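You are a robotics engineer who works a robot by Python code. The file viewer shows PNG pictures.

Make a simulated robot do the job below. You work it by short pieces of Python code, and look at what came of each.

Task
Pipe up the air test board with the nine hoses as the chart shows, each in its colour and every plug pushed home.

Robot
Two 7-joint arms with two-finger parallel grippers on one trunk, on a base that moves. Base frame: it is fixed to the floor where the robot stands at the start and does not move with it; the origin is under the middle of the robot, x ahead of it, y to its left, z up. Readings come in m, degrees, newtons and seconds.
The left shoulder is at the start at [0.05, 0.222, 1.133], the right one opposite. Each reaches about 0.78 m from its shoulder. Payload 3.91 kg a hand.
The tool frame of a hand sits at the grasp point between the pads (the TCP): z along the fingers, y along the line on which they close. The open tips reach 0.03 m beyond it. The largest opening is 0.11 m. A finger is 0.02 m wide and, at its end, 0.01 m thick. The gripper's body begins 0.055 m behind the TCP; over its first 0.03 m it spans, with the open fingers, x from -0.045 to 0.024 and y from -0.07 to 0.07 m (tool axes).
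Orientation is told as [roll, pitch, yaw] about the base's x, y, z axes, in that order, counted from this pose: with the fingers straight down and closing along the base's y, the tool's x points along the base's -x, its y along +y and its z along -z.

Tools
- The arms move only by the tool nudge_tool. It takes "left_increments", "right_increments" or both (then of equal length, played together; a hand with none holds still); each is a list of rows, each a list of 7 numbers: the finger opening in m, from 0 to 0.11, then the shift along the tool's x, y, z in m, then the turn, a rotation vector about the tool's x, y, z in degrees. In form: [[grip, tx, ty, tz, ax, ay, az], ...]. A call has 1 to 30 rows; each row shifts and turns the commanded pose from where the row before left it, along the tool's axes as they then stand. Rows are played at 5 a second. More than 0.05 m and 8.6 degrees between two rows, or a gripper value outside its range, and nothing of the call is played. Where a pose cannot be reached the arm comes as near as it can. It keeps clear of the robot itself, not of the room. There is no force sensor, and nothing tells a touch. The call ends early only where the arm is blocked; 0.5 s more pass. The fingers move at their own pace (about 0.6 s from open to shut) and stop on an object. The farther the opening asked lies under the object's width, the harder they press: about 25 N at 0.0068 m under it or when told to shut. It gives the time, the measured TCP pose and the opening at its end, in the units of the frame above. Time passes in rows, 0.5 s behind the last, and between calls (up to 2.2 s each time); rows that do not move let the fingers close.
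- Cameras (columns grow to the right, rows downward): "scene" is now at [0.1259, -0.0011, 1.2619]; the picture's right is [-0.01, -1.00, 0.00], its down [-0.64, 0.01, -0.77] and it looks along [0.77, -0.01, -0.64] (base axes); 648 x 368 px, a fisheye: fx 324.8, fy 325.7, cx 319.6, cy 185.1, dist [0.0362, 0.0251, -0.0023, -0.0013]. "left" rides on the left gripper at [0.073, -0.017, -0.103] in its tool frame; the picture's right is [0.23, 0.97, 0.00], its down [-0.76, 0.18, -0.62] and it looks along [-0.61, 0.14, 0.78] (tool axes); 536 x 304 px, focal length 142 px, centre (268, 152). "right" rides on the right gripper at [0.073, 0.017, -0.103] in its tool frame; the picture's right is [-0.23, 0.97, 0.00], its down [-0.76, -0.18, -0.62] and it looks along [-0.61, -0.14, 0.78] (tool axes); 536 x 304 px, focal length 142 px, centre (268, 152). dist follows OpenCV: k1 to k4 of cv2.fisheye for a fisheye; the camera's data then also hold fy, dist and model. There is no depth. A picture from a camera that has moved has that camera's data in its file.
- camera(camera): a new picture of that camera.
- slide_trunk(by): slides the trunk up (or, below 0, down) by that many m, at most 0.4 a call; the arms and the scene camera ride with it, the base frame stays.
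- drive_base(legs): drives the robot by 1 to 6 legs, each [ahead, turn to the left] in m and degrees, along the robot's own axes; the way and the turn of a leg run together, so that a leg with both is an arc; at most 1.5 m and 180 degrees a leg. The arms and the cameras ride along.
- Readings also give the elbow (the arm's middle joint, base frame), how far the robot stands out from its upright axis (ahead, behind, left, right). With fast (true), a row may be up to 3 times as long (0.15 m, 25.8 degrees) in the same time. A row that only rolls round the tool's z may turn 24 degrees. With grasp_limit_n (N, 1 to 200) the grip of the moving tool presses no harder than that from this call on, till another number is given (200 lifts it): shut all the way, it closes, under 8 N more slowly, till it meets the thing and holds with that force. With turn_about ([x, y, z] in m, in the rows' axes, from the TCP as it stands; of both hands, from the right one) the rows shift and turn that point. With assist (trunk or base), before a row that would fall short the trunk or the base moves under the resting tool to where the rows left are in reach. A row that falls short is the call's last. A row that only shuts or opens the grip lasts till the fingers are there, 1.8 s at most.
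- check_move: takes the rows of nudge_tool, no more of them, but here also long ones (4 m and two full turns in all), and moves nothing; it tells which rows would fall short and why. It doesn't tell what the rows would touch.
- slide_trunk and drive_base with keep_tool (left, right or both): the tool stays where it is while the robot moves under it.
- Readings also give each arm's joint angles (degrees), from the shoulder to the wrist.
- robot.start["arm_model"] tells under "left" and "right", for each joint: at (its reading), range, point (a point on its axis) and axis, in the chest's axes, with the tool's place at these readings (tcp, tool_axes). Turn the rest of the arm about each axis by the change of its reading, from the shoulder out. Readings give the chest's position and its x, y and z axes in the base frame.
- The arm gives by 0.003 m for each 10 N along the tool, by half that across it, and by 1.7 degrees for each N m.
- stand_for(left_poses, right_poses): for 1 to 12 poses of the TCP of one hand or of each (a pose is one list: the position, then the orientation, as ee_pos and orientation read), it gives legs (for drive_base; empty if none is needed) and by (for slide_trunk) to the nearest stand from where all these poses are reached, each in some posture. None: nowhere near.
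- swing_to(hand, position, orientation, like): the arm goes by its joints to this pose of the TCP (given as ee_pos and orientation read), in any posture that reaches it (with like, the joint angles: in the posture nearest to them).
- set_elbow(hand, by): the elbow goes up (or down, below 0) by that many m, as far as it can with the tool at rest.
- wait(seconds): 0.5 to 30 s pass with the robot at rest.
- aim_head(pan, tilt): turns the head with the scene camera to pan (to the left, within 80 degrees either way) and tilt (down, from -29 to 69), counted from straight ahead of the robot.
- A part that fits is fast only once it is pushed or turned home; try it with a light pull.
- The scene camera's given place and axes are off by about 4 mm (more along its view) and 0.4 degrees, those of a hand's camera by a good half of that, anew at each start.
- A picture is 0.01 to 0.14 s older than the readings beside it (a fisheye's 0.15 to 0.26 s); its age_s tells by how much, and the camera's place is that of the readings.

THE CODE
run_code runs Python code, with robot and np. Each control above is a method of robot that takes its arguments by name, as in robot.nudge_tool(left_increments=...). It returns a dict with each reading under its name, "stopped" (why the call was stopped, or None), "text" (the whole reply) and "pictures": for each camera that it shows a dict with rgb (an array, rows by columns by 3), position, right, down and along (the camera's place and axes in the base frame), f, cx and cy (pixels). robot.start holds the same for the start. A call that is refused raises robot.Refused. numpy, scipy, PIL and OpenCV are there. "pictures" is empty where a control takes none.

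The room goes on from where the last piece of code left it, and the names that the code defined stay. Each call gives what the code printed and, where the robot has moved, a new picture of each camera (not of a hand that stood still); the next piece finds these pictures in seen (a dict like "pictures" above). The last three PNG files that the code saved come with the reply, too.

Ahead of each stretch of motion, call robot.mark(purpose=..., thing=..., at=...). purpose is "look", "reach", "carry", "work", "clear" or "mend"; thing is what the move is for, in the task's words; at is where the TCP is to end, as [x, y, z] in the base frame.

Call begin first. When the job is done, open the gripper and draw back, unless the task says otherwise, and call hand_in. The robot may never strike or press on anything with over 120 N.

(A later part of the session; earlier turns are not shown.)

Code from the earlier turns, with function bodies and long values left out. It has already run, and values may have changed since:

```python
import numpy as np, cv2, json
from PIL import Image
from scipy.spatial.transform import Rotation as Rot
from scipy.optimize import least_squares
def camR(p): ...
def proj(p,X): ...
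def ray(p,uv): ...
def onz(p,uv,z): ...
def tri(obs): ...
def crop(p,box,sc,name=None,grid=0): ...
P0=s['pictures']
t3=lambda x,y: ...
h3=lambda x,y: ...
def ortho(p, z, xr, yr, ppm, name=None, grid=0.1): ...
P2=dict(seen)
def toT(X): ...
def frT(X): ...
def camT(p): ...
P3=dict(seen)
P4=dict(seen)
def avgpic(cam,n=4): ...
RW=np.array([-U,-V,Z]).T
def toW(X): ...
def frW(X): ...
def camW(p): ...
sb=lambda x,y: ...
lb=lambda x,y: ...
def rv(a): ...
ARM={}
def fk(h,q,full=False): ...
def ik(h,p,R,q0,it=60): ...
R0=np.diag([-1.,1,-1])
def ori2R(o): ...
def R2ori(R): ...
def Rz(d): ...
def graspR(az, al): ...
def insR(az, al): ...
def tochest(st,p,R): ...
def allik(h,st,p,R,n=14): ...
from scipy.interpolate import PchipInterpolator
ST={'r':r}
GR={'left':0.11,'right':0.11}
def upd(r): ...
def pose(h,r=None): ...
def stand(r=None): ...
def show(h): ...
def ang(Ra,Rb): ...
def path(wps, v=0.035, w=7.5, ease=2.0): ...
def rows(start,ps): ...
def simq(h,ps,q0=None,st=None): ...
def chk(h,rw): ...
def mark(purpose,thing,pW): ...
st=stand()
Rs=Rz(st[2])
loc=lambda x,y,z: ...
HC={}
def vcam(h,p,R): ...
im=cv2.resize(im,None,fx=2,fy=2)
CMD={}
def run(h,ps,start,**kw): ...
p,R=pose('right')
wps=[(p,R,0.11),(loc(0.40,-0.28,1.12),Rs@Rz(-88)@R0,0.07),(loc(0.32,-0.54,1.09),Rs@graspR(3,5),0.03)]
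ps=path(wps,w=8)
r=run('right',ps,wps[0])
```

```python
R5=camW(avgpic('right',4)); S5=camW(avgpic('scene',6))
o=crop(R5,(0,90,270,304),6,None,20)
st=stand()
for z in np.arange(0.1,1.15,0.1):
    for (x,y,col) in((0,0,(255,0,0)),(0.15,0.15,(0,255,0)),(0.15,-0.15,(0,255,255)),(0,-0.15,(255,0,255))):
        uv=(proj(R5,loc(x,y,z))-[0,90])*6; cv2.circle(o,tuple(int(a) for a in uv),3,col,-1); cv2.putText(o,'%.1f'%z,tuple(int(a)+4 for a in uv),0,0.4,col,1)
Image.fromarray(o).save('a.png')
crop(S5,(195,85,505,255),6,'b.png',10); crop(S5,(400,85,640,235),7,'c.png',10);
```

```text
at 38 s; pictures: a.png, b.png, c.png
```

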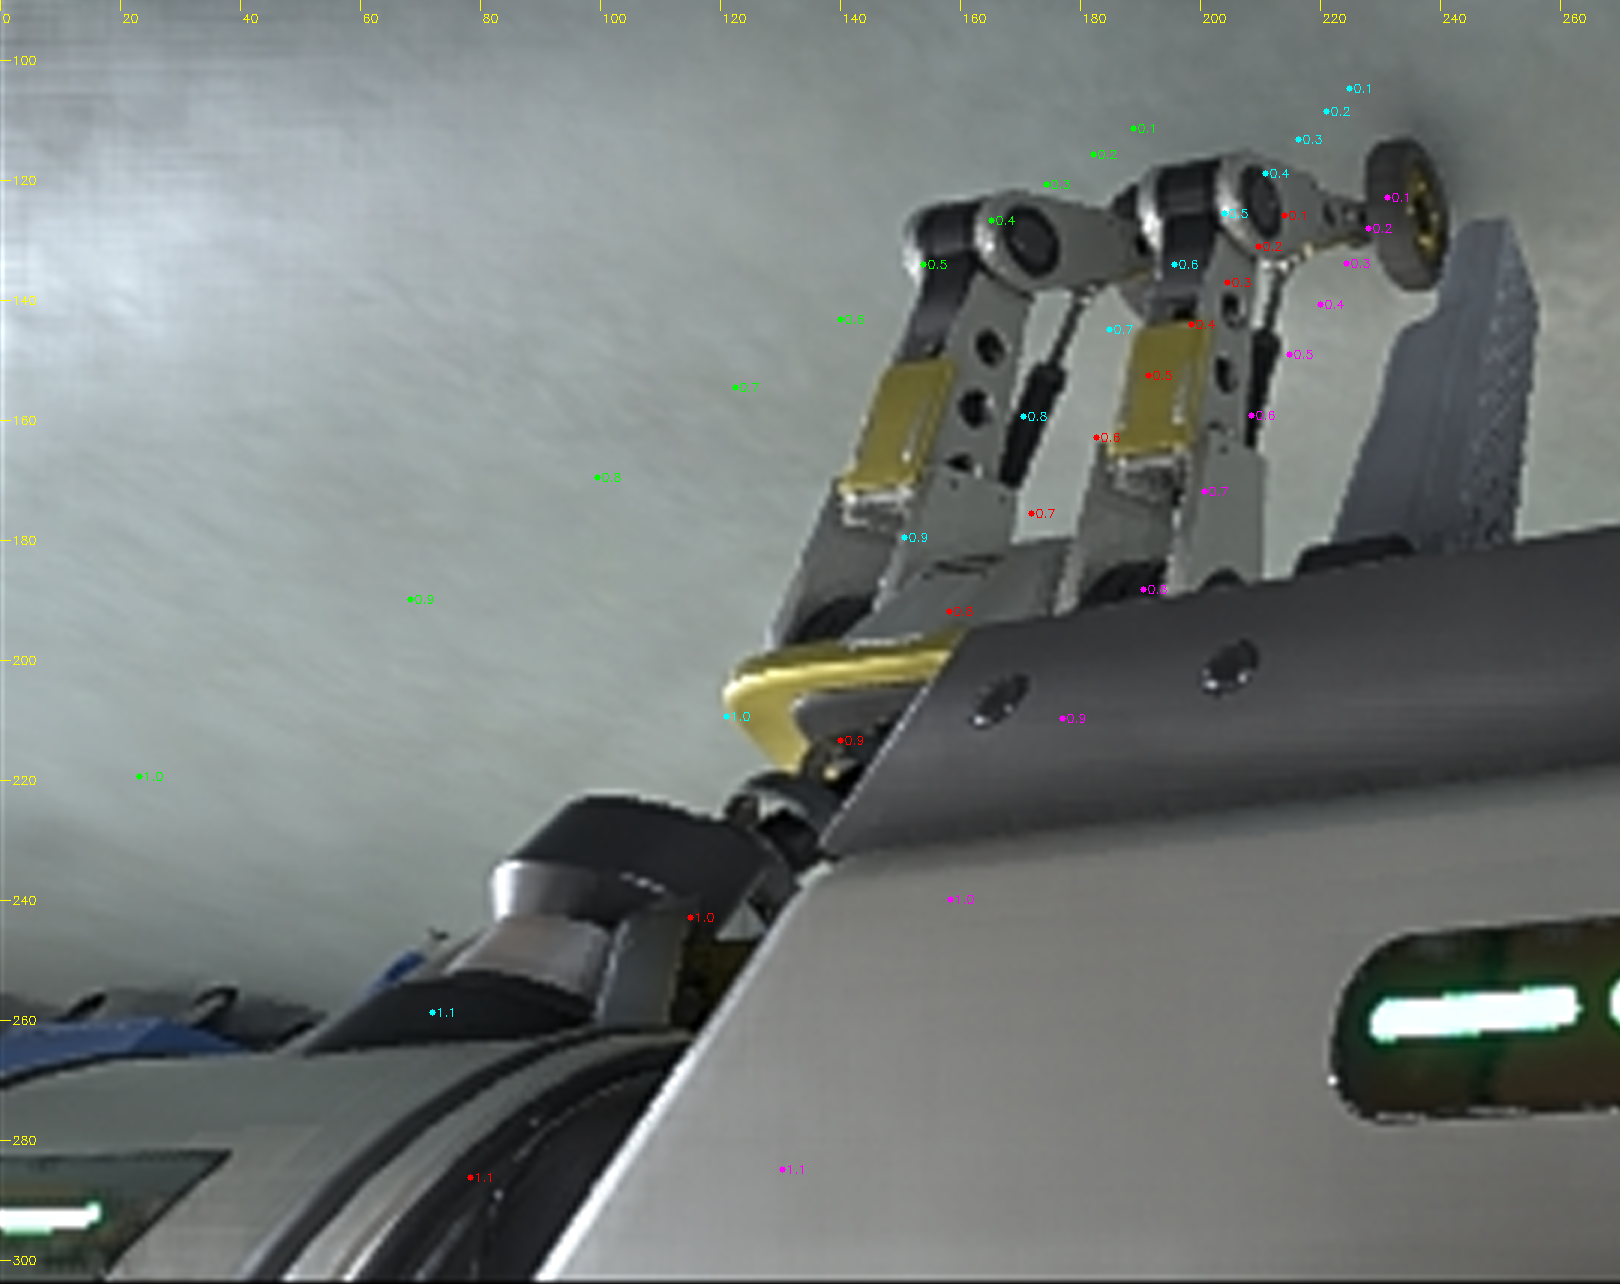

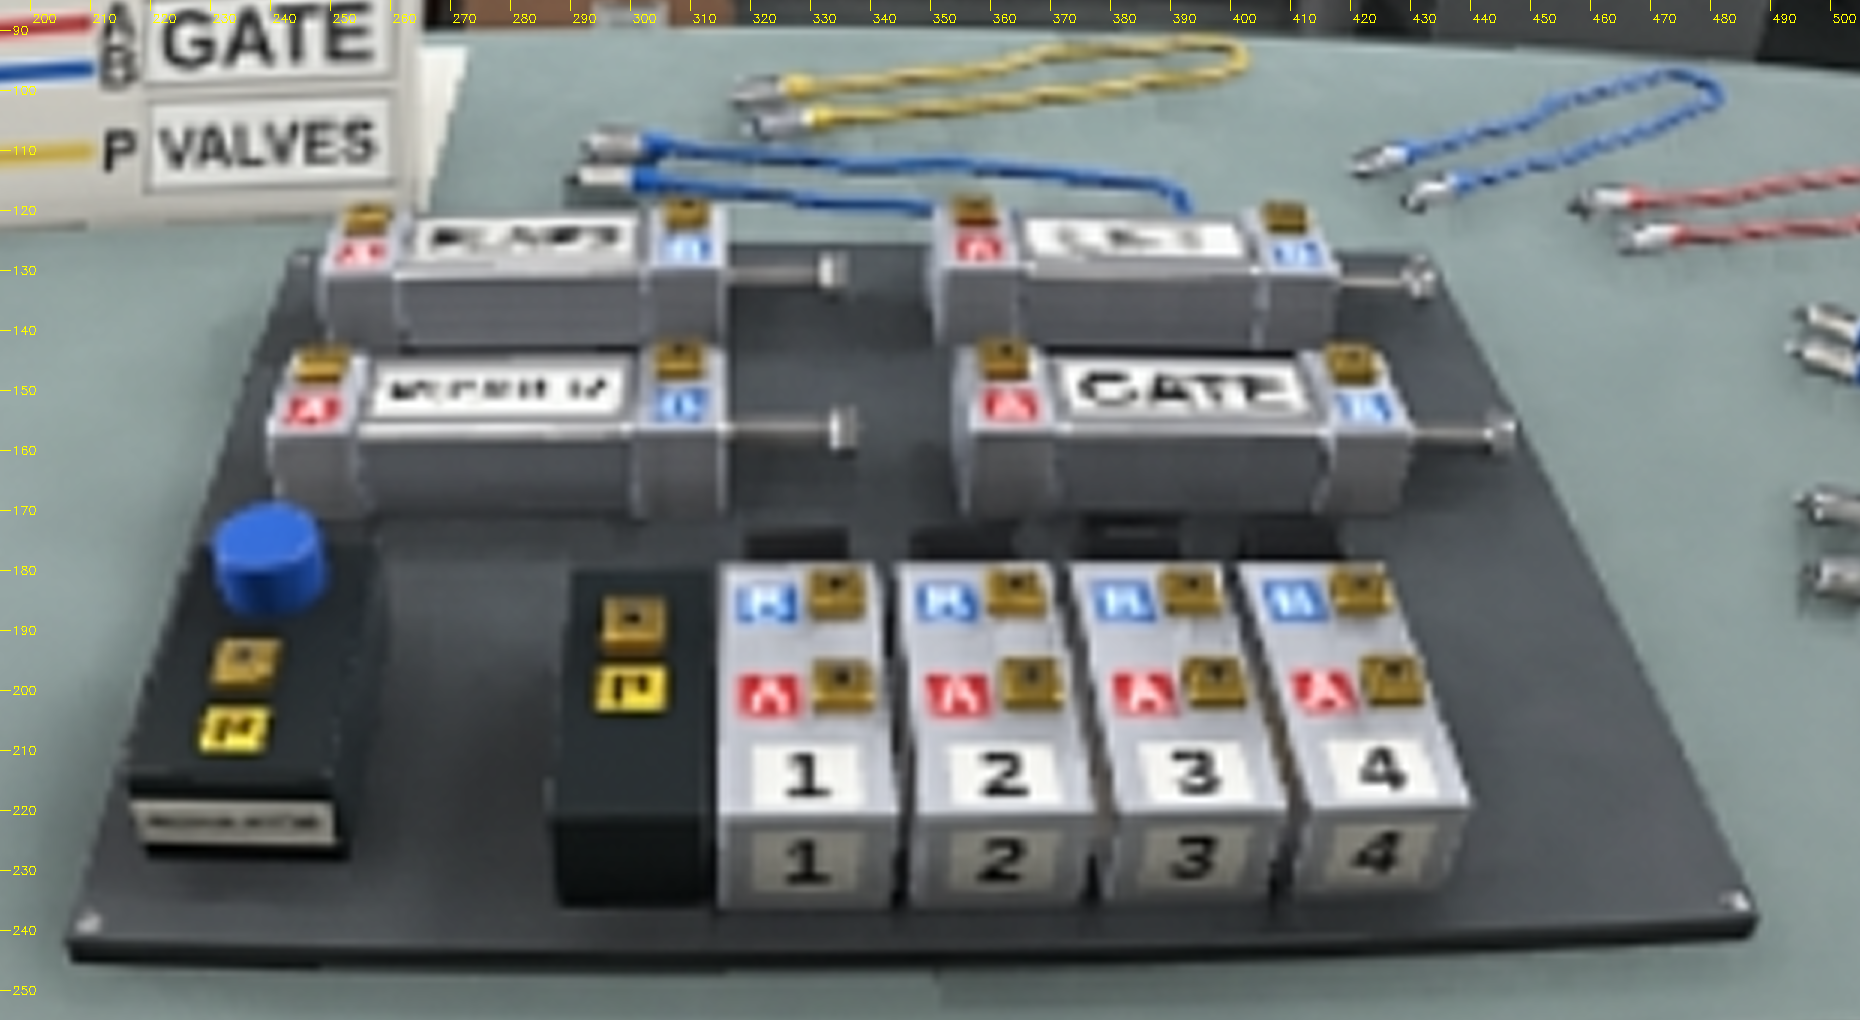

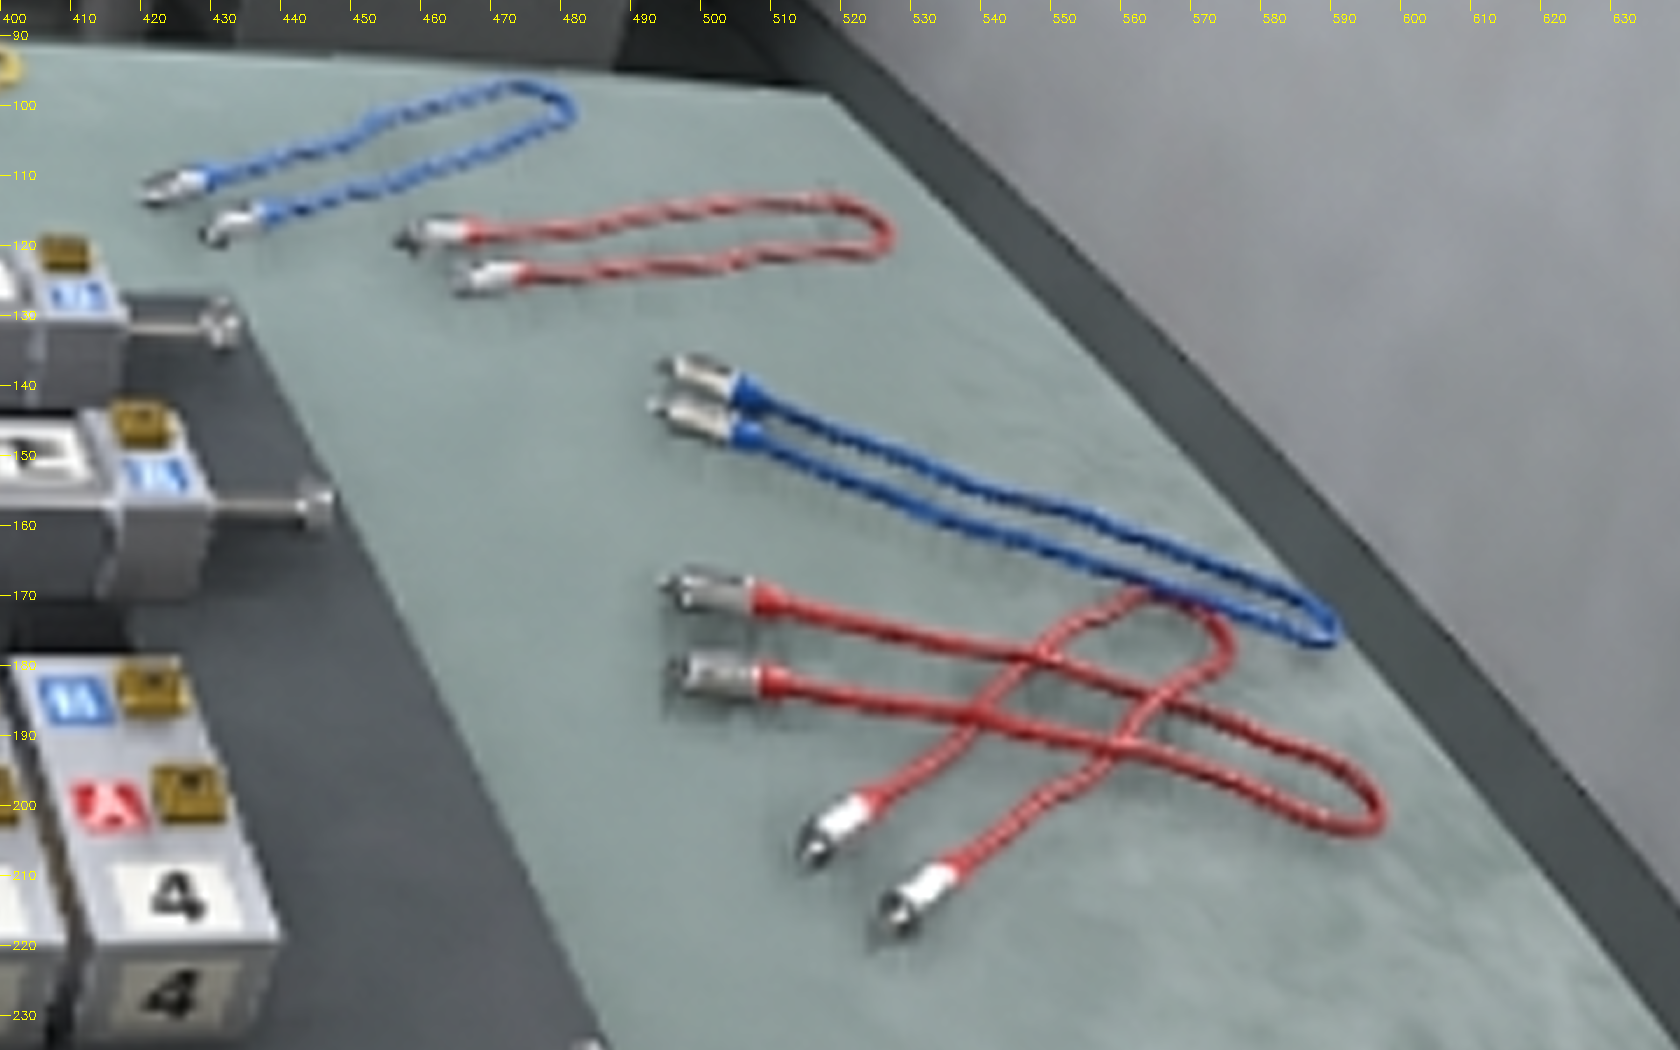

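```python
def sym(uvL,uvR):
    f=lambda x: np.r_[proj(R5,loc(x[0],x[1],x[2]))-uvL,proj(R5,loc(x[0],-x[1],x[2]))-uvR]
    s_=least_squares(f,[0.05,0.1,0.7]); return s_.x.round(3),s_.fun.round(1)
a=lambda x,y:np.array([x/6,90+y/6])
print('cover outer low',sym(a(888,366),a(1203,322)),'cover inner low',sym(a(950,360),a(1137,326)))
print('thigh outer mid',sym(a(835,482),a(1180,455)),'inner',sym(a(915,478),a(1095,452)))
print('thigh outer top',sym(a(768,640),a(1168,600)))
print('knee outer',sym(a(915,240),a(1250,200)))
for x in(0.06,0.08,0.1,0.12):
    f=lambda v: proj(R5,loc(x,v[0],v[1]))-a(725,685); print(x,least_squares(f,[0.1,0.9]).x)
f=lambda v: proj(R5,loc(0,v[0],v[1]))-a(1428,208); print('wheel',least_squares(f,[-0.1,0.1]).x)
sb=lambda x,y:(195+x/6,85+y/6); sc=lambda x,y:(400+x/7,85+y/7)
PL={'Y1':(sb(738,94),sb(796,84)),'Y2':(sb(745,127),sb(820,117)),'Bm1':(sb(582,146),sb(655,145)),'Bm2':(sb(570,180),sb(645,179)),
'Bf1':(sc(145,198),sc(212,175)),'Bf2':(sc(206,238),sc(268,212)),'Rf1':(sc(398,239),sc(476,231)),'Rf2':(sc(453,285),sc(526,274)),
'Br1':(sc(660,364),sc(748,389)),'Br2':(sc(650,403),sc(746,434)),'Ra1':(sc(662,585),sc(766,598)),'Ra2':(sc(664,672),sc(773,680)),
'Rb1':(sc(806,859),sc(873,799)),'Rb2':(sc(885,921),sc(958,866))}
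for k,(t,b) in PL.items():
    T=onz(S5,t,0.83);B=onz(S5,b,0.83); print(k,T[:2].round(3),B[:2].round(3),round(np.linalg.norm(T-B),3),round(np.degrees(np.arctan2(*(T-B)[1::-1]))))
Sb=camW(P0['scene']); ortho(Sb,0.83,(0.3,0.75),(-0.7,0.3),1800,'a.png',0.05); ortho(camW(P2['right']),0.83,(0.3,0.75),(-0.7,0.3),1800,'b.png',0.05);ortho(camW(P0['left']),0.83,(0.3,0.75),(-0.7,0.3),1800,'c.png',0.05);
```

```text
cover outer low (array([0.097, 0.147, 0.595]), array([ 0.1,  0.4, -0.1, -0.4])) cover inner low (array([0.098, 0.088, 0.594]), array([-0.1, -0.4,  0.1,  0.4]))
thigh outer mid (array([0.045, 0.149, 0.697]), array([ 0.2,  1.7, -0.2, -1.6])) inner (array([0.047, 0.078, 0.694]), array([-0. , -0.1,  0. ,  0.1]))
thigh outer top (array([-0.013,  0.161,  0.798]), array([ 0. ,  0.4, -0. , -0.4]))
knee outer (array([0.159, 0.168, 0.479]), array([ 0.3,  1.5, -0.2, -1.4]))
0.06 [0.0296 0.901 ]
0.08 [-0.0064  0.9193]
0.1 [-0.0424  0.9376]
0.12 [-0.0784  0.956 ]
wheel [-0.2219  0.1639]
Y1 [0.6   0.054] [0.612 0.024] 0.032 112
Y2 [0.561 0.05 ] [0.572 0.013] 0.039 107
Bm1 [0.541 0.13 ] [0.542 0.095] 0.036 90
Bm2 [0.506 0.134] [0.506 0.098] 0.036 90
Bf1 [ 0.526 -0.252] [ 0.551 -0.29 ] 0.045 123
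Bf2 [ 0.492 -0.27 ] [ 0.518 -0.306] 0.044 126
Rf1 [ 0.499 -0.36 ] [ 0.51  -0.402] 0.043 105
Rf2 [ 0.46  -0.371] [ 0.473 -0.411] 0.042 108
Br1 [ 0.404 -0.443] [ 0.388 -0.478] 0.038 65
Br2 [ 0.374 -0.424] [ 0.354 -0.459] 0.04 61
Ra1 [ 0.256 -0.374] [ 0.249 -0.414] 0.041 81
Ra2 [ 0.208 -0.352] [ 0.204 -0.394] 0.042 84
Rb1 [ 0.119 -0.364] [ 0.145 -0.403] 0.047 123
Rb2 [ 0.092 -0.379] [ 0.114 -0.42 ] 0.046 118
at 38 s; pictures: a.png, b.png, c.png
```

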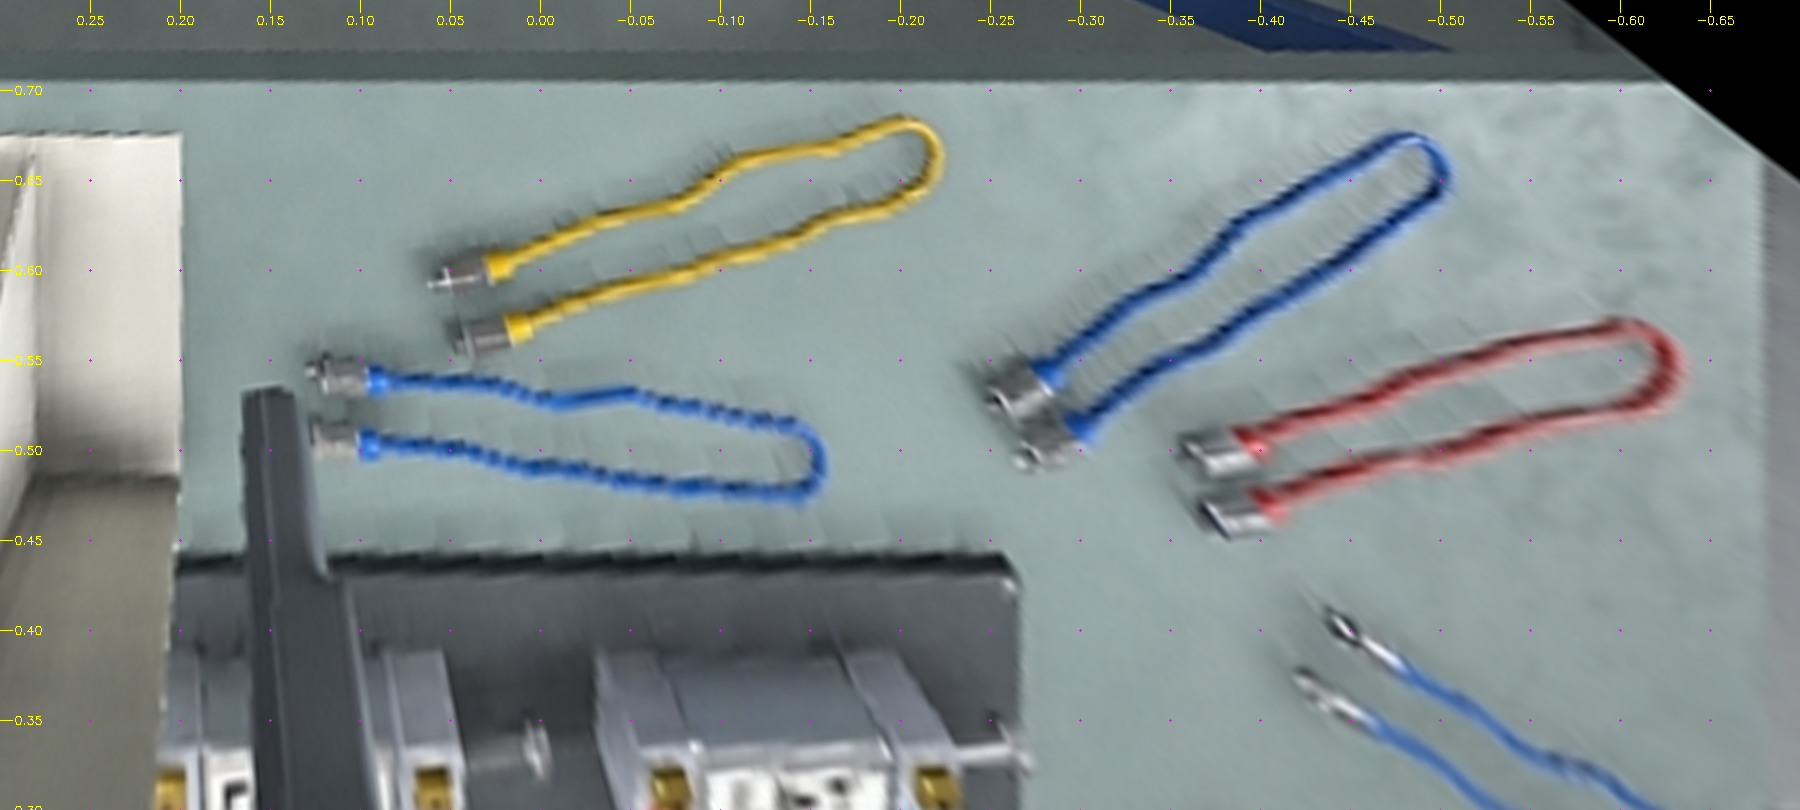

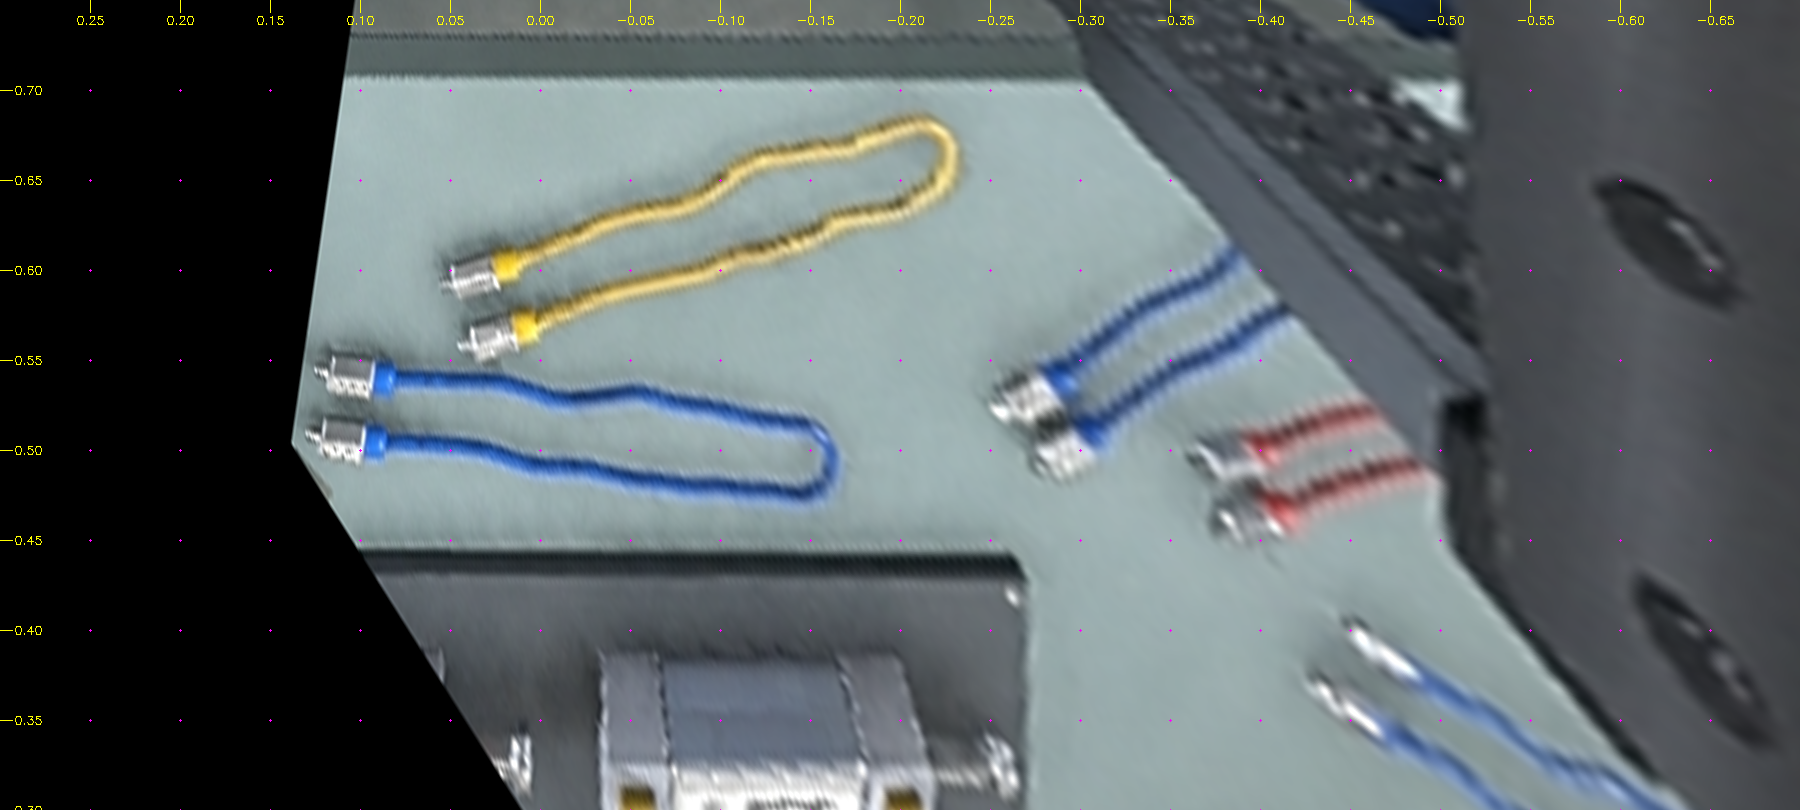

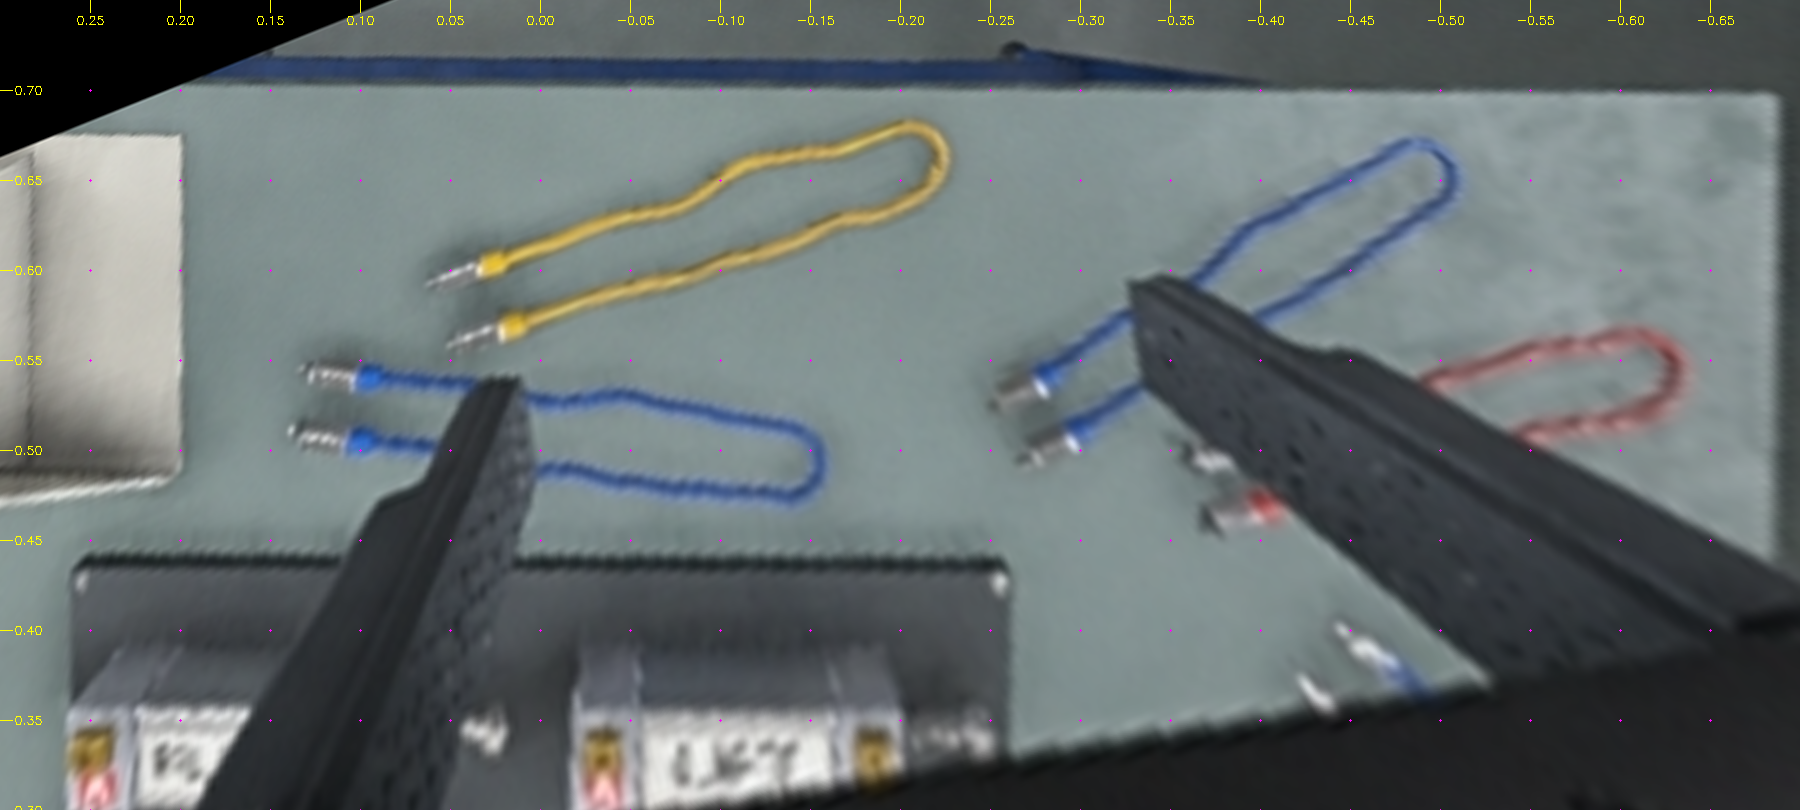

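```python
PORT={'RP':(0.1086,0.2025),'VP':(0.1245,0.0862),'1A':(0.095,0.026),'1B':(0.137,0.026),'2A':(0.095,-0.029),'2B':(0.137,-0.029),'3A':(0.095,-0.084),'3B':(0.137,-0.084),'4A':(0.095,-0.139),'4B':(0.137,-0.139),
'PA':(0.265,0.2057),'PB':(0.265,0.0755),'GA':(0.265,-0.0406),'GB':(0.265,-0.1705),'FA':(0.369,0.2057),'FB':(0.369,0.0755),'LA':(0.369,-0.0406),'LB':(0.369,-0.1705)}
def stfor(sh,hd,z,h='right'):
    c=np.array([sh[0],sh[1],0])-Rz(hd)@[0.05,-0.222 if h=='right' else 0.222,0]; return np.array([c[0],c[1],hd,z])
def dirv(az): return Rz(az)@[1,0,0]
def gp(c,az,al): return np.array([c[0],c[1],0.851])-0.02*dirv(az),graspR(az,al)
def ip(k,az,al,dz=0): return np.array([*PORT[k],0.92+dz])-0.012*dirv(az),insR(az,al)
def desc(h,q,st):
    _,_,pts,_=fk(h,q,True); return 'q%s elbz %.2f wrist_c %s'%(q.round(0),pts[3][2]+st[3],pts[5].round(2))
q0=np.array(ST['r']['right_joint angles'])
for hd in(30,45,60):
  st=stfor((0.02,-0.13),hd,1.1335); print('==',st)
  p,R=fk('right',q0); a0=(Rz(hd)@p+[st[0],st[1],st[3]],Rz(hd)@R,0)
  g=gp((0.506,0.108),86,55)+(0,); o=simq('right',path([a0,g]),q0,st); qg=o[-1][0]; print('grasp',desc('right',qg,st),round(max(e for _,e in o),4))
  for k in('PB','3B','VP','RP'):
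    for az in(-60,-30,0,30,60,90,120):
        t=ip(k,az,55)+(0,); mid=((g[0]+t[0])/2+[0,0,0.1],Rot.from_matrix([g[1],t[1]]).mean().as_matrix(),0)
        o=simq('right',path([g,mid,t]),qg,st); e=max(e for _,e in o)
        if e<0.002: print(k,az,round(ang(g[1],t[1])),desc('right',o[-1][0],st))
```

```text
== [-0.1343  0.0373 30.      1.1335]
grasp q[ 66.  54. -86.  68. -39.  40. -78.] elbz 1.06 wrist_c [ 0.49 -0.4  -0.17] 0.0002
PB -60 95 q[ 108.   18. -121.  111.  -84.   96.   -4.] elbz 1.21 wrist_c [ 0.36 -0.05 -0.06]
PB -30 106 q[ 108.   22. -120.  125. -101.   95.  -19.] elbz 1.21 wrist_c [ 0.3  -0.06 -0.06]
PB 0 122 q[ 105.   32. -119.  138. -121.   93.  -42.] elbz 1.19 wrist_c [ 0.26 -0.11 -0.06]
PB 90 177 q[  14.   52.  -16.  134. -109.   81.  169.] elbz 0.96 wrist_c [ 0.3  -0.27 -0.06]
PB 120 156 q[ 114.   65. -131.  120.  -60.   45.  124.] elbz 1.18 wrist_c [ 0.36 -0.29 -0.06]
VP -60 95 q[ 108.   -0. -114.  120.  -71.   93.   21.] elbz 1.22 wrist_c [ 0.25  0.03 -0.06]
VP -30 106 q[ 109.   -3. -113.  130.  -85.   95.    9.] elbz 1.22 wrist_c [ 0.19  0.02 -0.06]
RP -60 95 q[ 107.  -18. -114.   90.  -66.   96.    8.] elbz 1.21 wrist_c [ 0.29  0.14 -0.06]
RP -30 106 q[ 111.  -19. -113.  103.  -79.   93.   -6.] elbz 1.22 wrist_c [ 0.23  0.13 -0.06]
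RP 0 122 q[ 112.  -15. -112.  117.  -95.   89.  -20.] elbz 1.23 wrist_c [ 0.19  0.08 -0.06]
RP 30 141 q[ 108.   -6. -112.  131. -116.   87.  -39.] elbz 1.22 wrist_c [ 0.17  0.02 -0.06]
RP 60 162 q[  99.   11. -111.  140. -134.   79.  -72.] elbz 1.17 wrist_c [ 0.19 -0.04 -0.06]
== [-0.1723 -0.0084 45.      1.1335]
grasp q[ 71.  68. -99.  68. -20.  36. -89.] elbz 1.09 wrist_c [ 0.43 -0.51 -0.17] 0.0002
PB -60 95 q[ 112.   31. -129.  111.  -83.   94.   -4.] elbz 1.22 wrist_c [ 0.4  -0.13 -0.06]
PB -30 106 q[ 112.   35. -127.  125. -100.   94.  -19.] elbz 1.22 wrist_c [ 0.34 -0.13 -0.06]
PB 0 122 q[ 109.   47. -125.  138. -121.   92.  -41.] elbz 1.19 wrist_c [ 0.28 -0.16 -0.06]
PB 120 156 q[ 120.   83. -134.  120.  -67.   51.  128.] elbz 1.15 wrist_c [ 0.34 -0.37 -0.06]
VP -60 95 q[ 110.   13. -120.  120.  -71.   91.   21.] elbz 1.22 wrist_c [ 0.31 -0.03 -0.06]
VP -30 106 q[ 110.   10. -118.  130.  -84.   94.    9.] elbz 1.22 wrist_c [ 0.25 -0.03 -0.06]
RP -60 95 q[ 109.   -5. -121.   90.  -63.   94.    7.] elbz 1.22 wrist_c [ 0.38  0.07 -0.06]
RP -30 106 q[ 112.   -6. -120.  103.  -77.   91.   -7.] elbz 1.23 wrist_c [ 0.32  0.07 -0.06]
RP 0 122 q[ 113.   -2. -118.  117.  -94.   88.  -20.] elbz 1.24 wrist_c [ 0.26  0.04 -0.06]
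RP 30 141 q[ 110.    7. -118.  131. -115.   85.  -38.] elbz 1.23 wrist_c [ 0.23 -0.02 -0.06]
RP 60 162 q[ 103.   25. -116.  140. -134.   77.  -70.] elbz 1.19 wrist_c [ 0.23 -0.08 -0.06]
== [-0.1973 -0.0623 60.      1.1335]
grasp q[  90.   80. -128.   68.    4.   35. -103.] elbz 1.12 wrist_c [ 0.34 -0.6  -0.17] 0.0001
PB -60 95 q[ 115.   46. -134.  111.  -84.   96.   -3.] elbz 1.21 wrist_c [ 0.41 -0.23 -0.06]
PB -30 106 q[ 115.   50. -133.  125. -101.   96.  -19.] elbz 1.21 wrist_c [ 0.35 -0.21 -0.06]
PB 0 122 q[ 113.   62. -131.  138. -122.   94.  -43.] elbz 1.18 wrist_c [ 0.29 -0.23 -0.06]
PB 120 156 q[ 112.  101. -121.  120.  -73.   59.  132.] elbz 1.11 wrist_c [ 0.29 -0.44 -0.06]
VP -60 95 q[ 109.   29. -123.  120.  -72.   94.   22.] elbz 1.21 wrist_c [ 0.35 -0.1  -0.06]
VP -30 106 q[ 109.   26. -121.  130.  -86.   97.    9.] elbz 1.21 wrist_c [ 0.29 -0.08 -0.06]
RP -60 95 q[ 109.    9. -126.   90.  -63.   93.    7.] elbz 1.22 wrist_c [ 0.44 -0.03 -0.06]
RP -30 106 q[ 112.    8. -125.  103.  -77.   91.   -7.] elbz 1.23 wrist_c [ 0.38 -0.01 -0.06]
RP 0 122 q[ 113.   12. -124.  117.  -94.   87.  -20.] elbz 1.24 wrist_c [ 0.32 -0.03 -0.06]
RP 30 141 q[ 112.   21. -124.  131. -114.   84.  -37.] elbz 1.23 wrist_c [ 0.28 -0.07 -0.06]
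RP 60 162 q[ 109.   38. -124.  140. -133.   75.  -67.] elbz 1.20 wrist_c [ 0.26 -0.13 -0.06]
RP 120 156 q[  19.   37.  -17.  131. -119.   93.  169.] elbz 0.91 wrist_c [ 0.32 -0.24 -0.06]
at 38 s; pictures: none, as the robot has not moved
```

```python
GRASP={'Y1':((0.601,0.035),108),'Y2':((0.566,0.026),104),'Bm1':((0.541,0.105),86),'Bm2':((0.506,0.108),86),'Bf1':((0.535,-0.274),123),'Bf2':((0.505,-0.293),123),
'Rf1':((0.503,-0.385),103),'Rf2':((0.466,-0.395),107),'Br1':((0.39,-0.465),56),'Br2':((0.357,-0.447),54),'Ra1':((0.25,-0.40),83),'Ra2':((0.204,-0.38),84),'Rb1':((0.138,-0.392),123),'Rb2':((0.108,-0.408),118)}
def test(st,seq,al=55):
    q=q0.copy(); p,R=fk('right',q); cur=(Rz(st[2])@p+[st[0],st[1],st[3]],Rz(st[2])@R,0)
    for k,az in seq:
        t=(gp(GRASP[k][0],GRASP[k][1]+az,al) if k in GRASP else ip(k,az,al))+(0,)
        mid=((cur[0]+t[0])/2+[0,0,0.08],Rot.from_matrix([cur[1],t[1]]).mean().as_matrix(),0)
        o=simq('right',path([cur,mid,t]),q,st); q=o[-1][0]; print(k,az,'rot',round(ang(cur[1],t[1])),desc('right',q,st),round(max(e for _,e in o),3)); cur=t
for sh,hd in(((0.03,-0.42),55),((0.03,-0.36),45)):
    st=stfor(sh,hd,1.1335); print('==',st)
    test(st,[('Br2',0),('GB',-70),('Br1',0),('4B',-60),('Ra2',0),('4A',-60),('Ra1',0),('GA',-50),('Bf2',0),('LB',-50),('Bf1',0),('2B',-40),('Rb2',0),('3A',-50),('Rf2',0),('LA',-30),('Rf1',0),('2A',-40)])
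```

```text
== [-0.1805 -0.3336 55.      1.1335]
Br2 0 rot 50 q[  90.  144. -128.  120.  -36.   15.  -85.] elbz 1.12 wrist_c [ 0.04 -0.5  -0.17] 0.0
GB -70 rot 103 q[ -63.  144.   47.  110.  104.  -91. -169.] elbz 1.23 wrist_c [ 0.41 -0.17 -0.04] 0.049
Br1 0 rot 102 q[  36.  119. -111.  110.   70.   39. -169.] elbz 1.23 wrist_c [ 0.04 -0.55 -0.17] 0.04
4B -60 rot 106 q[ -63.  144.   57.  121.  107.  -91. -169.] elbz 1.24 wrist_c [ 0.36 -0.13 -0.01] 0.092
Ra2 0 rot 95 q[ -63.   44.   16.  141.   23.  -27. -169.] elbz 1.02 wrist_c [ 0.13 -0.33 -0.19] 0.16
4A -60 rot 95 q[ -63.  144.   60.  125.  109.  -89. -165.] elbz 1.24 wrist_c [ 0.34 -0.12 -0.  ] 0.135
Ra1 0 rot 96 q[  47.  124. -121.  125.   38.   33. -169.] elbz 1.23 wrist_c [ 0.04 -0.47 -0.17] 0.108
GA -50 rot 99 q[-63. 144.  53. 102. -84.  88. -19.] elbz 1.24 wrist_c [ 0.45 -0.18 -0.  ] 0.115
Bf2 0 rot 90 q[ -63.  116.   -7.   50.   26.   77. -137.] elbz 1.17 wrist_c [ 0.33 -0.68 -0.11] 0.104
LB -50 rot 90 q[-63. 144.  38.  94. -86.  86. -28.] elbz 1.23 wrist_c [ 0.48 -0.24 -0.05] 0.068
Bf1 0 rot 90 q[ -63.  118.   -4.   48.   25.   75. -135.] elbz 1.18 wrist_c [ 0.35 -0.68 -0.1 ] 0.095
2B -40 rot 91 q[-63. 144.  61. 117. -84.  88. -12.] elbz 1.24 wrist_c [ 0.38 -0.13  0.01] 0.16
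Rb2 0 rot 92 q[-55.   0.  59. 132. -80. 103. -94.] elbz 0.95 wrist_c [ 0.02 -0.44 -0.17] 0.149
3A -50 rot 91 q[  92.    8. -103.   93.  -83.  112.   10.] elbz 1.14 wrist_c [ 0.39  0.03 -0.06] 0.093
Rf2 0 rot 92 q[ 100.   92. -144.   56.   -5.   76. -123.] elbz 1.12 wrist_c [ 0.21 -0.7  -0.17] 0.0
LA -30 rot 98 q[  97.   25. -114.   70. -104.   94.  -50.] elbz 1.16 wrist_c [ 0.54 -0.16 -0.06] 0.0
Rf1 0 rot 99 q[  81.   83. -134.   44.    8.   78. -124.] elbz 1.11 wrist_c [ 0.23 -0.72 -0.17] 0.0
2A -40 rot 96 q[  92.   -0. -104.   80.  -88.  111.   -6.] elbz 1.14 wrist_c [ 0.42  0.07 -0.06] 0.0
== [-0.1623 -0.2384 45.      1.1335]
Br2 0 rot 50 q[  99.  144. -125.  111.  -46.   32.  -82.] elbz 1.09 wrist_c [ 0.05 -0.54 -0.17] 0.0
GB -70 rot 103 q[-63. 144.  48. 115. -78.  92.   2.] elbz 1.23 wrist_c [ 0.39 -0.16 -0.04] 0.021
Br1 0 rot 102 q[-28.  19.  73. 101. -95.  85. -64.] elbz 0.89 wrist_c [ 0.06 -0.58 -0.17] 0.011
4B -60 rot 106 q[-63. 144.  59. 132. -75.  91.  13.] elbz 1.24 wrist_c [ 0.3  -0.12 -0.01] 0.09
Ra2 0 rot 95 q[  81.  144. -131.  126.  -33.   40. -114.] elbz 1.16 wrist_c [ 0.02 -0.47 -0.17] 0.087
4A -60 rot 95 q[  88.   14. -100.  119.  -79.  112.   33.] elbz 1.12 wrist_c [ 0.28  0.01 -0.06] 0.103
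Ra1 0 rot 96 q[  91.  144. -127.  117.  -41.   49. -103.] elbz 1.12 wrist_c [ 0.04 -0.51 -0.17] 0.086
GA -50 rot 99 q[  91.   19. -102.   89.  -98.  112.  -16.] elbz 1.13 wrist_c [ 0.45 -0.04 -0.06] 0.022
Bf2 0 rot 90 q[  62.   57.  -82.   13.  -34.  104. -126.] elbz 1.05 wrist_c [ 0.39 -0.67 -0.16] 0.083
LB -50 rot 90 q[  88.   49.  -98.  105. -111.  112.  -30.] elbz 1.12 wrist_c [ 0.43 -0.21 -0.06] 0.006
Bf1 0 rot 90 q[  64.   50.  -24.    5.  -93.  110. -125.] elbz 1.06 wrist_c [ 0.41 -0.66 -0.15] 0.044
2B -40 rot 91 q[  92.    4. -103.   98.  -90.  112.   -1.] elbz 1.14 wrist_c [ 0.35  0.06 -0.06] 0.035
Rb2 0 rot 92 q[  70.  137. -130.  124.  -39.   58. -134.] elbz 1.19 wrist_c [ 0.02 -0.48 -0.17] 0.092
3A -50 rot 91 q[  91.    6. -102.  109.  -82.  112.   20.] elbz 1.13 wrist_c [ 0.3   0.05 -0.06] 0.108
Rf2 0 rot 92 q[  83.   82. -134.   46.    0.   85. -130.] elbz 1.11 wrist_c [ 0.25 -0.71 -0.17] 0.0
LA -30 rot 98 q[ 102.   25. -118.   88. -103.   93.  -43.] elbz 1.18 wrist_c [ 0.48 -0.12 -0.06] 0.0
Rf1 0 rot 99 q[  72.   74. -129.   31.    9.   90. -128.] elbz 1.09 wrist_c [ 0.27 -0.72 -0.17] 0.0
2A -40 rot 96 q[  99.   -4. -109.   98.  -81.  105.    4.] elbz 1.17 wrist_c [ 0.32  0.09 -0.06] 0.0
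at 38 s; pictures: none, as the robot has not moved
```

```python
QM={'right':np.array([90,50,-90,90,-60,60,-40.]),'left':np.array([90,50,-90,90,-60,60,-40.])}
def iks(h,p,R,q0,it=25,gain=0.15):
    q=np.array(q0,float); lo,hi=ARM[h]['rng'].T
    for i in range(3):
        pp,RR,pts,axs=fk(h,q,True); J=np.vstack([np.cross(axs,pp-pts).T,0.3*axs.T]); n=np.linalg.svd(J)[2][-1]
        g=-(q-QM[h])/np.array([60,60,50,1e3,200,200,400])**2*50+np.exp(-(q-lo)/8)*3-np.exp(-(hi-q)/8)*3
        q=np.clip(q+n*np.clip((n@g)*gain*30,-2,2),lo+3,hi-3); q,e=ik(h,p,R,q,it)
    return q,e
def simq(h,ps,q0=None,st=None):
    st=stand() if st is None else st; q=np.array(ST['r'][h+'_joint angles'] if q0 is None else q0); o=[]
    for p,R,g in ps:
        q,e=iks(h,*tochest(st,p,R),q); o.append((q,e))
    return o
for sh,hd in(((-0.12,-0.47),25),((-0.12,-0.42),10)):
    st=stfor(sh,hd,1.1335); print('==',st)
    test(st,[('Br2',0),('GB',-50),('Br1',0),('4B',-40),('Ra2',0),('4A',-40),('Ra1',0),('GA',-10),('Rb2',0),('3A',-30)])
for sh,hd in(((0.03,-0.40),25),):
    st=stfor(sh,hd,1.1335); print('==',st)
    test(st,[('Bf2',-4),('LB',-50),('Bf1',-12),('2B',-50),('Rf2',0),('LA',-40),('Rf1',0),('2A',-60)])
```

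```text
== [-0.2591 -0.2899 25.      1.1335]
Br2 0 rot 56 q[  70.   84. -102.   94.  -22.   15.  -82.] elbz 1.11 wrist_c [ 0.34 -0.49 -0.17] 0.0
GB -50 rot 112 q[  93.    6. -106.   70. -105.  102.  -42.] elbz 1.14 wrist_c [ 0.49  0.   -0.06] 0.0
Br1 0 rot 111 q[ 62.  80. -91.  82. -22.  25. -85.] elbz 1.10 wrist_c [ 0.36 -0.52 -0.17] 0.0
4B -40 rot 117 q[  97.   -1. -108.   89.  -98.  104.  -26.] elbz 1.16 wrist_c [ 0.37  0.08 -0.06] 0.0
Ra2 0 rot 103 q[  68.   89. -104.  112.  -29.   26.  -94.] elbz 1.12 wrist_c [ 0.29 -0.43 -0.17] 0.0
4A -40 rot 103 q[  98.   -5. -108.   93.  -94.  104.  -18.] elbz 1.17 wrist_c [ 0.33  0.1  -0.06] 0.0
Ra1 0 rot 103 q[  68.   86. -101.  101.  -25.   34.  -97.] elbz 1.12 wrist_c [ 0.32 -0.46 -0.17] 0.0
GA -10 rot 118 q[  90.   -5. -103.   60. -118.   87.  -75.] elbz 1.13 wrist_c [ 0.48  0.07 -0.06] 0.0
Rb2 0 rot 101 q[  66.   90. -102.  110.  -37.   55. -109.] elbz 1.12 wrist_c [ 0.29 -0.44 -0.17] 0.0
3A -30 rot 94 q[  96.  -12. -107.   83.  -99.  103.  -31.] elbz 1.16 wrist_c [ 0.34  0.14 -0.06] 0.0
== [-0.2078 -0.2101 10.      1.1335]
Br2 0 rot 64 q[ 67.  75. -95.  89. -31.  25. -80.] elbz 1.09 wrist_c [ 0.39 -0.45 -0.17] 0.0
GB -50 rot 112 q[  95.    1. -107.   84. -105.  102.  -38.] elbz 1.15 wrist_c [ 0.41  0.06 -0.06] 0.0
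Br1 0 rot 111 q[ 62.  70. -86.  76. -32.  35. -82.] elbz 1.08 wrist_c [ 0.42 -0.48 -0.17] 0.0
4B -40 rot 117 q[  98.   -8. -107.  102.  -98.  103.  -21.] elbz 1.17 wrist_c [ 0.27  0.1  -0.06] 0.0
Ra2 0 rot 103 q[ 66.  82. -99. 108. -35.  37. -94.] elbz 1.11 wrist_c [ 0.33 -0.41 -0.17] 0.0
4A -40 rot 103 q[ 100.  -12. -107.  106.  -94.  103.  -13.] elbz 1.18 wrist_c [ 0.23  0.11 -0.06] 0.0
Ra1 0 rot 103 q[ 66.  78. -96.  97. -32.  44. -96.] elbz 1.10 wrist_c [ 0.37 -0.43 -0.17] 0.0
GA -10 rot 118 q[  91.  -10. -103.   77. -119.   89.  -70.] elbz 1.14 wrist_c [ 0.38  0.13 -0.06] 0.0
Rb2 0 rot 101 q[  67.   82.  -99.  106.  -41.   66. -111.] elbz 1.11 wrist_c [ 0.33 -0.42 -0.17] 0.0
3A -30 rot 94 q[  98.  -19. -105.   98.  -99.  103.  -25.] elbz 1.17 wrist_c [ 0.23  0.15 -0.06] 0.0
== [-0.1091 -0.2199 25.      1.1335]
Bf2 -4 rot 101 q[  70.   32.  -90.    8.  -35.  102. -122.] elbz 1.05 wrist_c [ 0.54 -0.5  -0.17] 0.001
LB -50 rot 91 q[  97.   19. -109.   97. -102.  103.  -29.] elbz 1.16 wrist_c [ 0.42 -0.04 -0.06] 0.0
Bf1 -12 rot 92 q[  71.   29.  -85.    5.  -37.   98. -118.] elbz 1.05 wrist_c [ 0.55 -0.48 -0.17] 0.007
2B -50 rot 92 q[  81.  -20.  -73.    5. -120.  110.  -73.] elbz 1.10 wrist_c [ 0.59  0.   -0.08] 0.312
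Rf2 0 rot 92 q[  63.   42.  -54.    5.  -63.  108. -124.] elbz 1.04 wrist_c [ 0.45 -0.6  -0.19] 0.305
LA -40 rot 95 q[  85.  -20.  -99.    5. -110.   94.  -86.] elbz 1.11 wrist_c [ 0.59  0.   -0.05] 0.15
Rf1 0 rot 96 q[  65.   41.  -56.    5.  -60.  103. -120.] elbz 1.04 wrist_c [ 0.47 -0.59 -0.18] 0.14
2A -60 rot 91 q[  79.  -20.  -73.    5. -117.  112.  -61.] elbz 1.09 wrist_c [ 0.58  0.   -0.1 ] 0.332
at 38 s; pictures: none, as the robot has not moved
```

```python
def roll(st,legs):
    x,y,h=st[0],st[1],np.radians(st[2])
    for d,a in legs:
        a=np.radians(a); c=d if abs(a)<1e-9 else d*np.sin(a/2)/(a/2)
        x+=c*np.cos(h+a/2); y+=c*np.sin(h+a/2); h+=a
    return np.array([x,y,np.degrees(h)])
st=stand(); tg=stfor((-0.12,-0.45),25,1.13)
def mk(v): return [[0,v[0]],[v[1],0],[0.22,tg[2]-st[2]-v[0]]]
sol=least_squares(lambda v: roll(st,mk(v))[:2]-tg[:2],[-80,0.25]); legs=[[float(a),float(b)] for a,b in mk(sol.x)]; print(legs,roll(st,legs),tg)
mark('reach','blue hose at the right',Rz(25)@[0.32,-0.54,0]+[tg[0],tg[1],1.09])
r=upd(robot.drive_base(legs=legs)); print(stand())
r=upd(robot.aim_head(pan=-18,tilt=50)); show('right'); show('left')
```

```text
[[0.0, -84.06067653020682], [0.23200055318493815, 0.0], [0.22, 109.38963853778947]] [-0.2591 -0.2699 25.    ] [-0.2591 -0.2699 25.      1.13  ]
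>> cut short: leg 3
[-0.2689 -0.2771 22.9613  1.1331]
right p [ 0.2364 -0.6491  1.088 ] z [ 0.076  0.043 -0.996] x [0.897 0.434 0.087] w 0.03 q [124.1, 93.1, -94.2, 93.0, -89.8, 114.9, -2.8] elb [-0.016 -0.734  1.134] t 49.0
left p [0.0467 0.1188 1.1252] z [ 0.  0. -1.] x [-0.919 -0.393  0.   ] w 0.1103 q [104.7, 47.0, -75.9, 92.3, -78.0, 114.1, -130.8] elb [-0.195  0.216  1.195] t 49.0
at 49 s; pictures: scene, right, left
```

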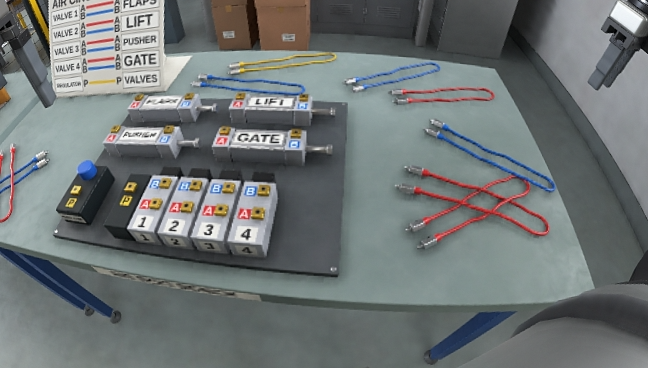

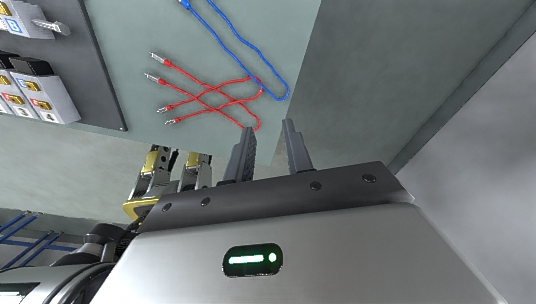

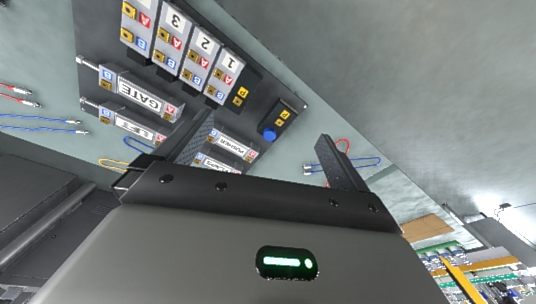

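```python
P6={k:camW(v) for k,v in seen.items()}
S6=camW(avgpic('scene',4)); L6=camW(avgpic('left',4)); R6=camW(avgpic('right',4))
crop(S6,(40,0,350,280),5,'a.png',10); crop(L6,(70,0,320,190),7,'b.png',10); crop(R6,(130,0,300,140),9,'c.png',10);
```

```text
at 49 s; pictures: a.png, b.png, c.png
```

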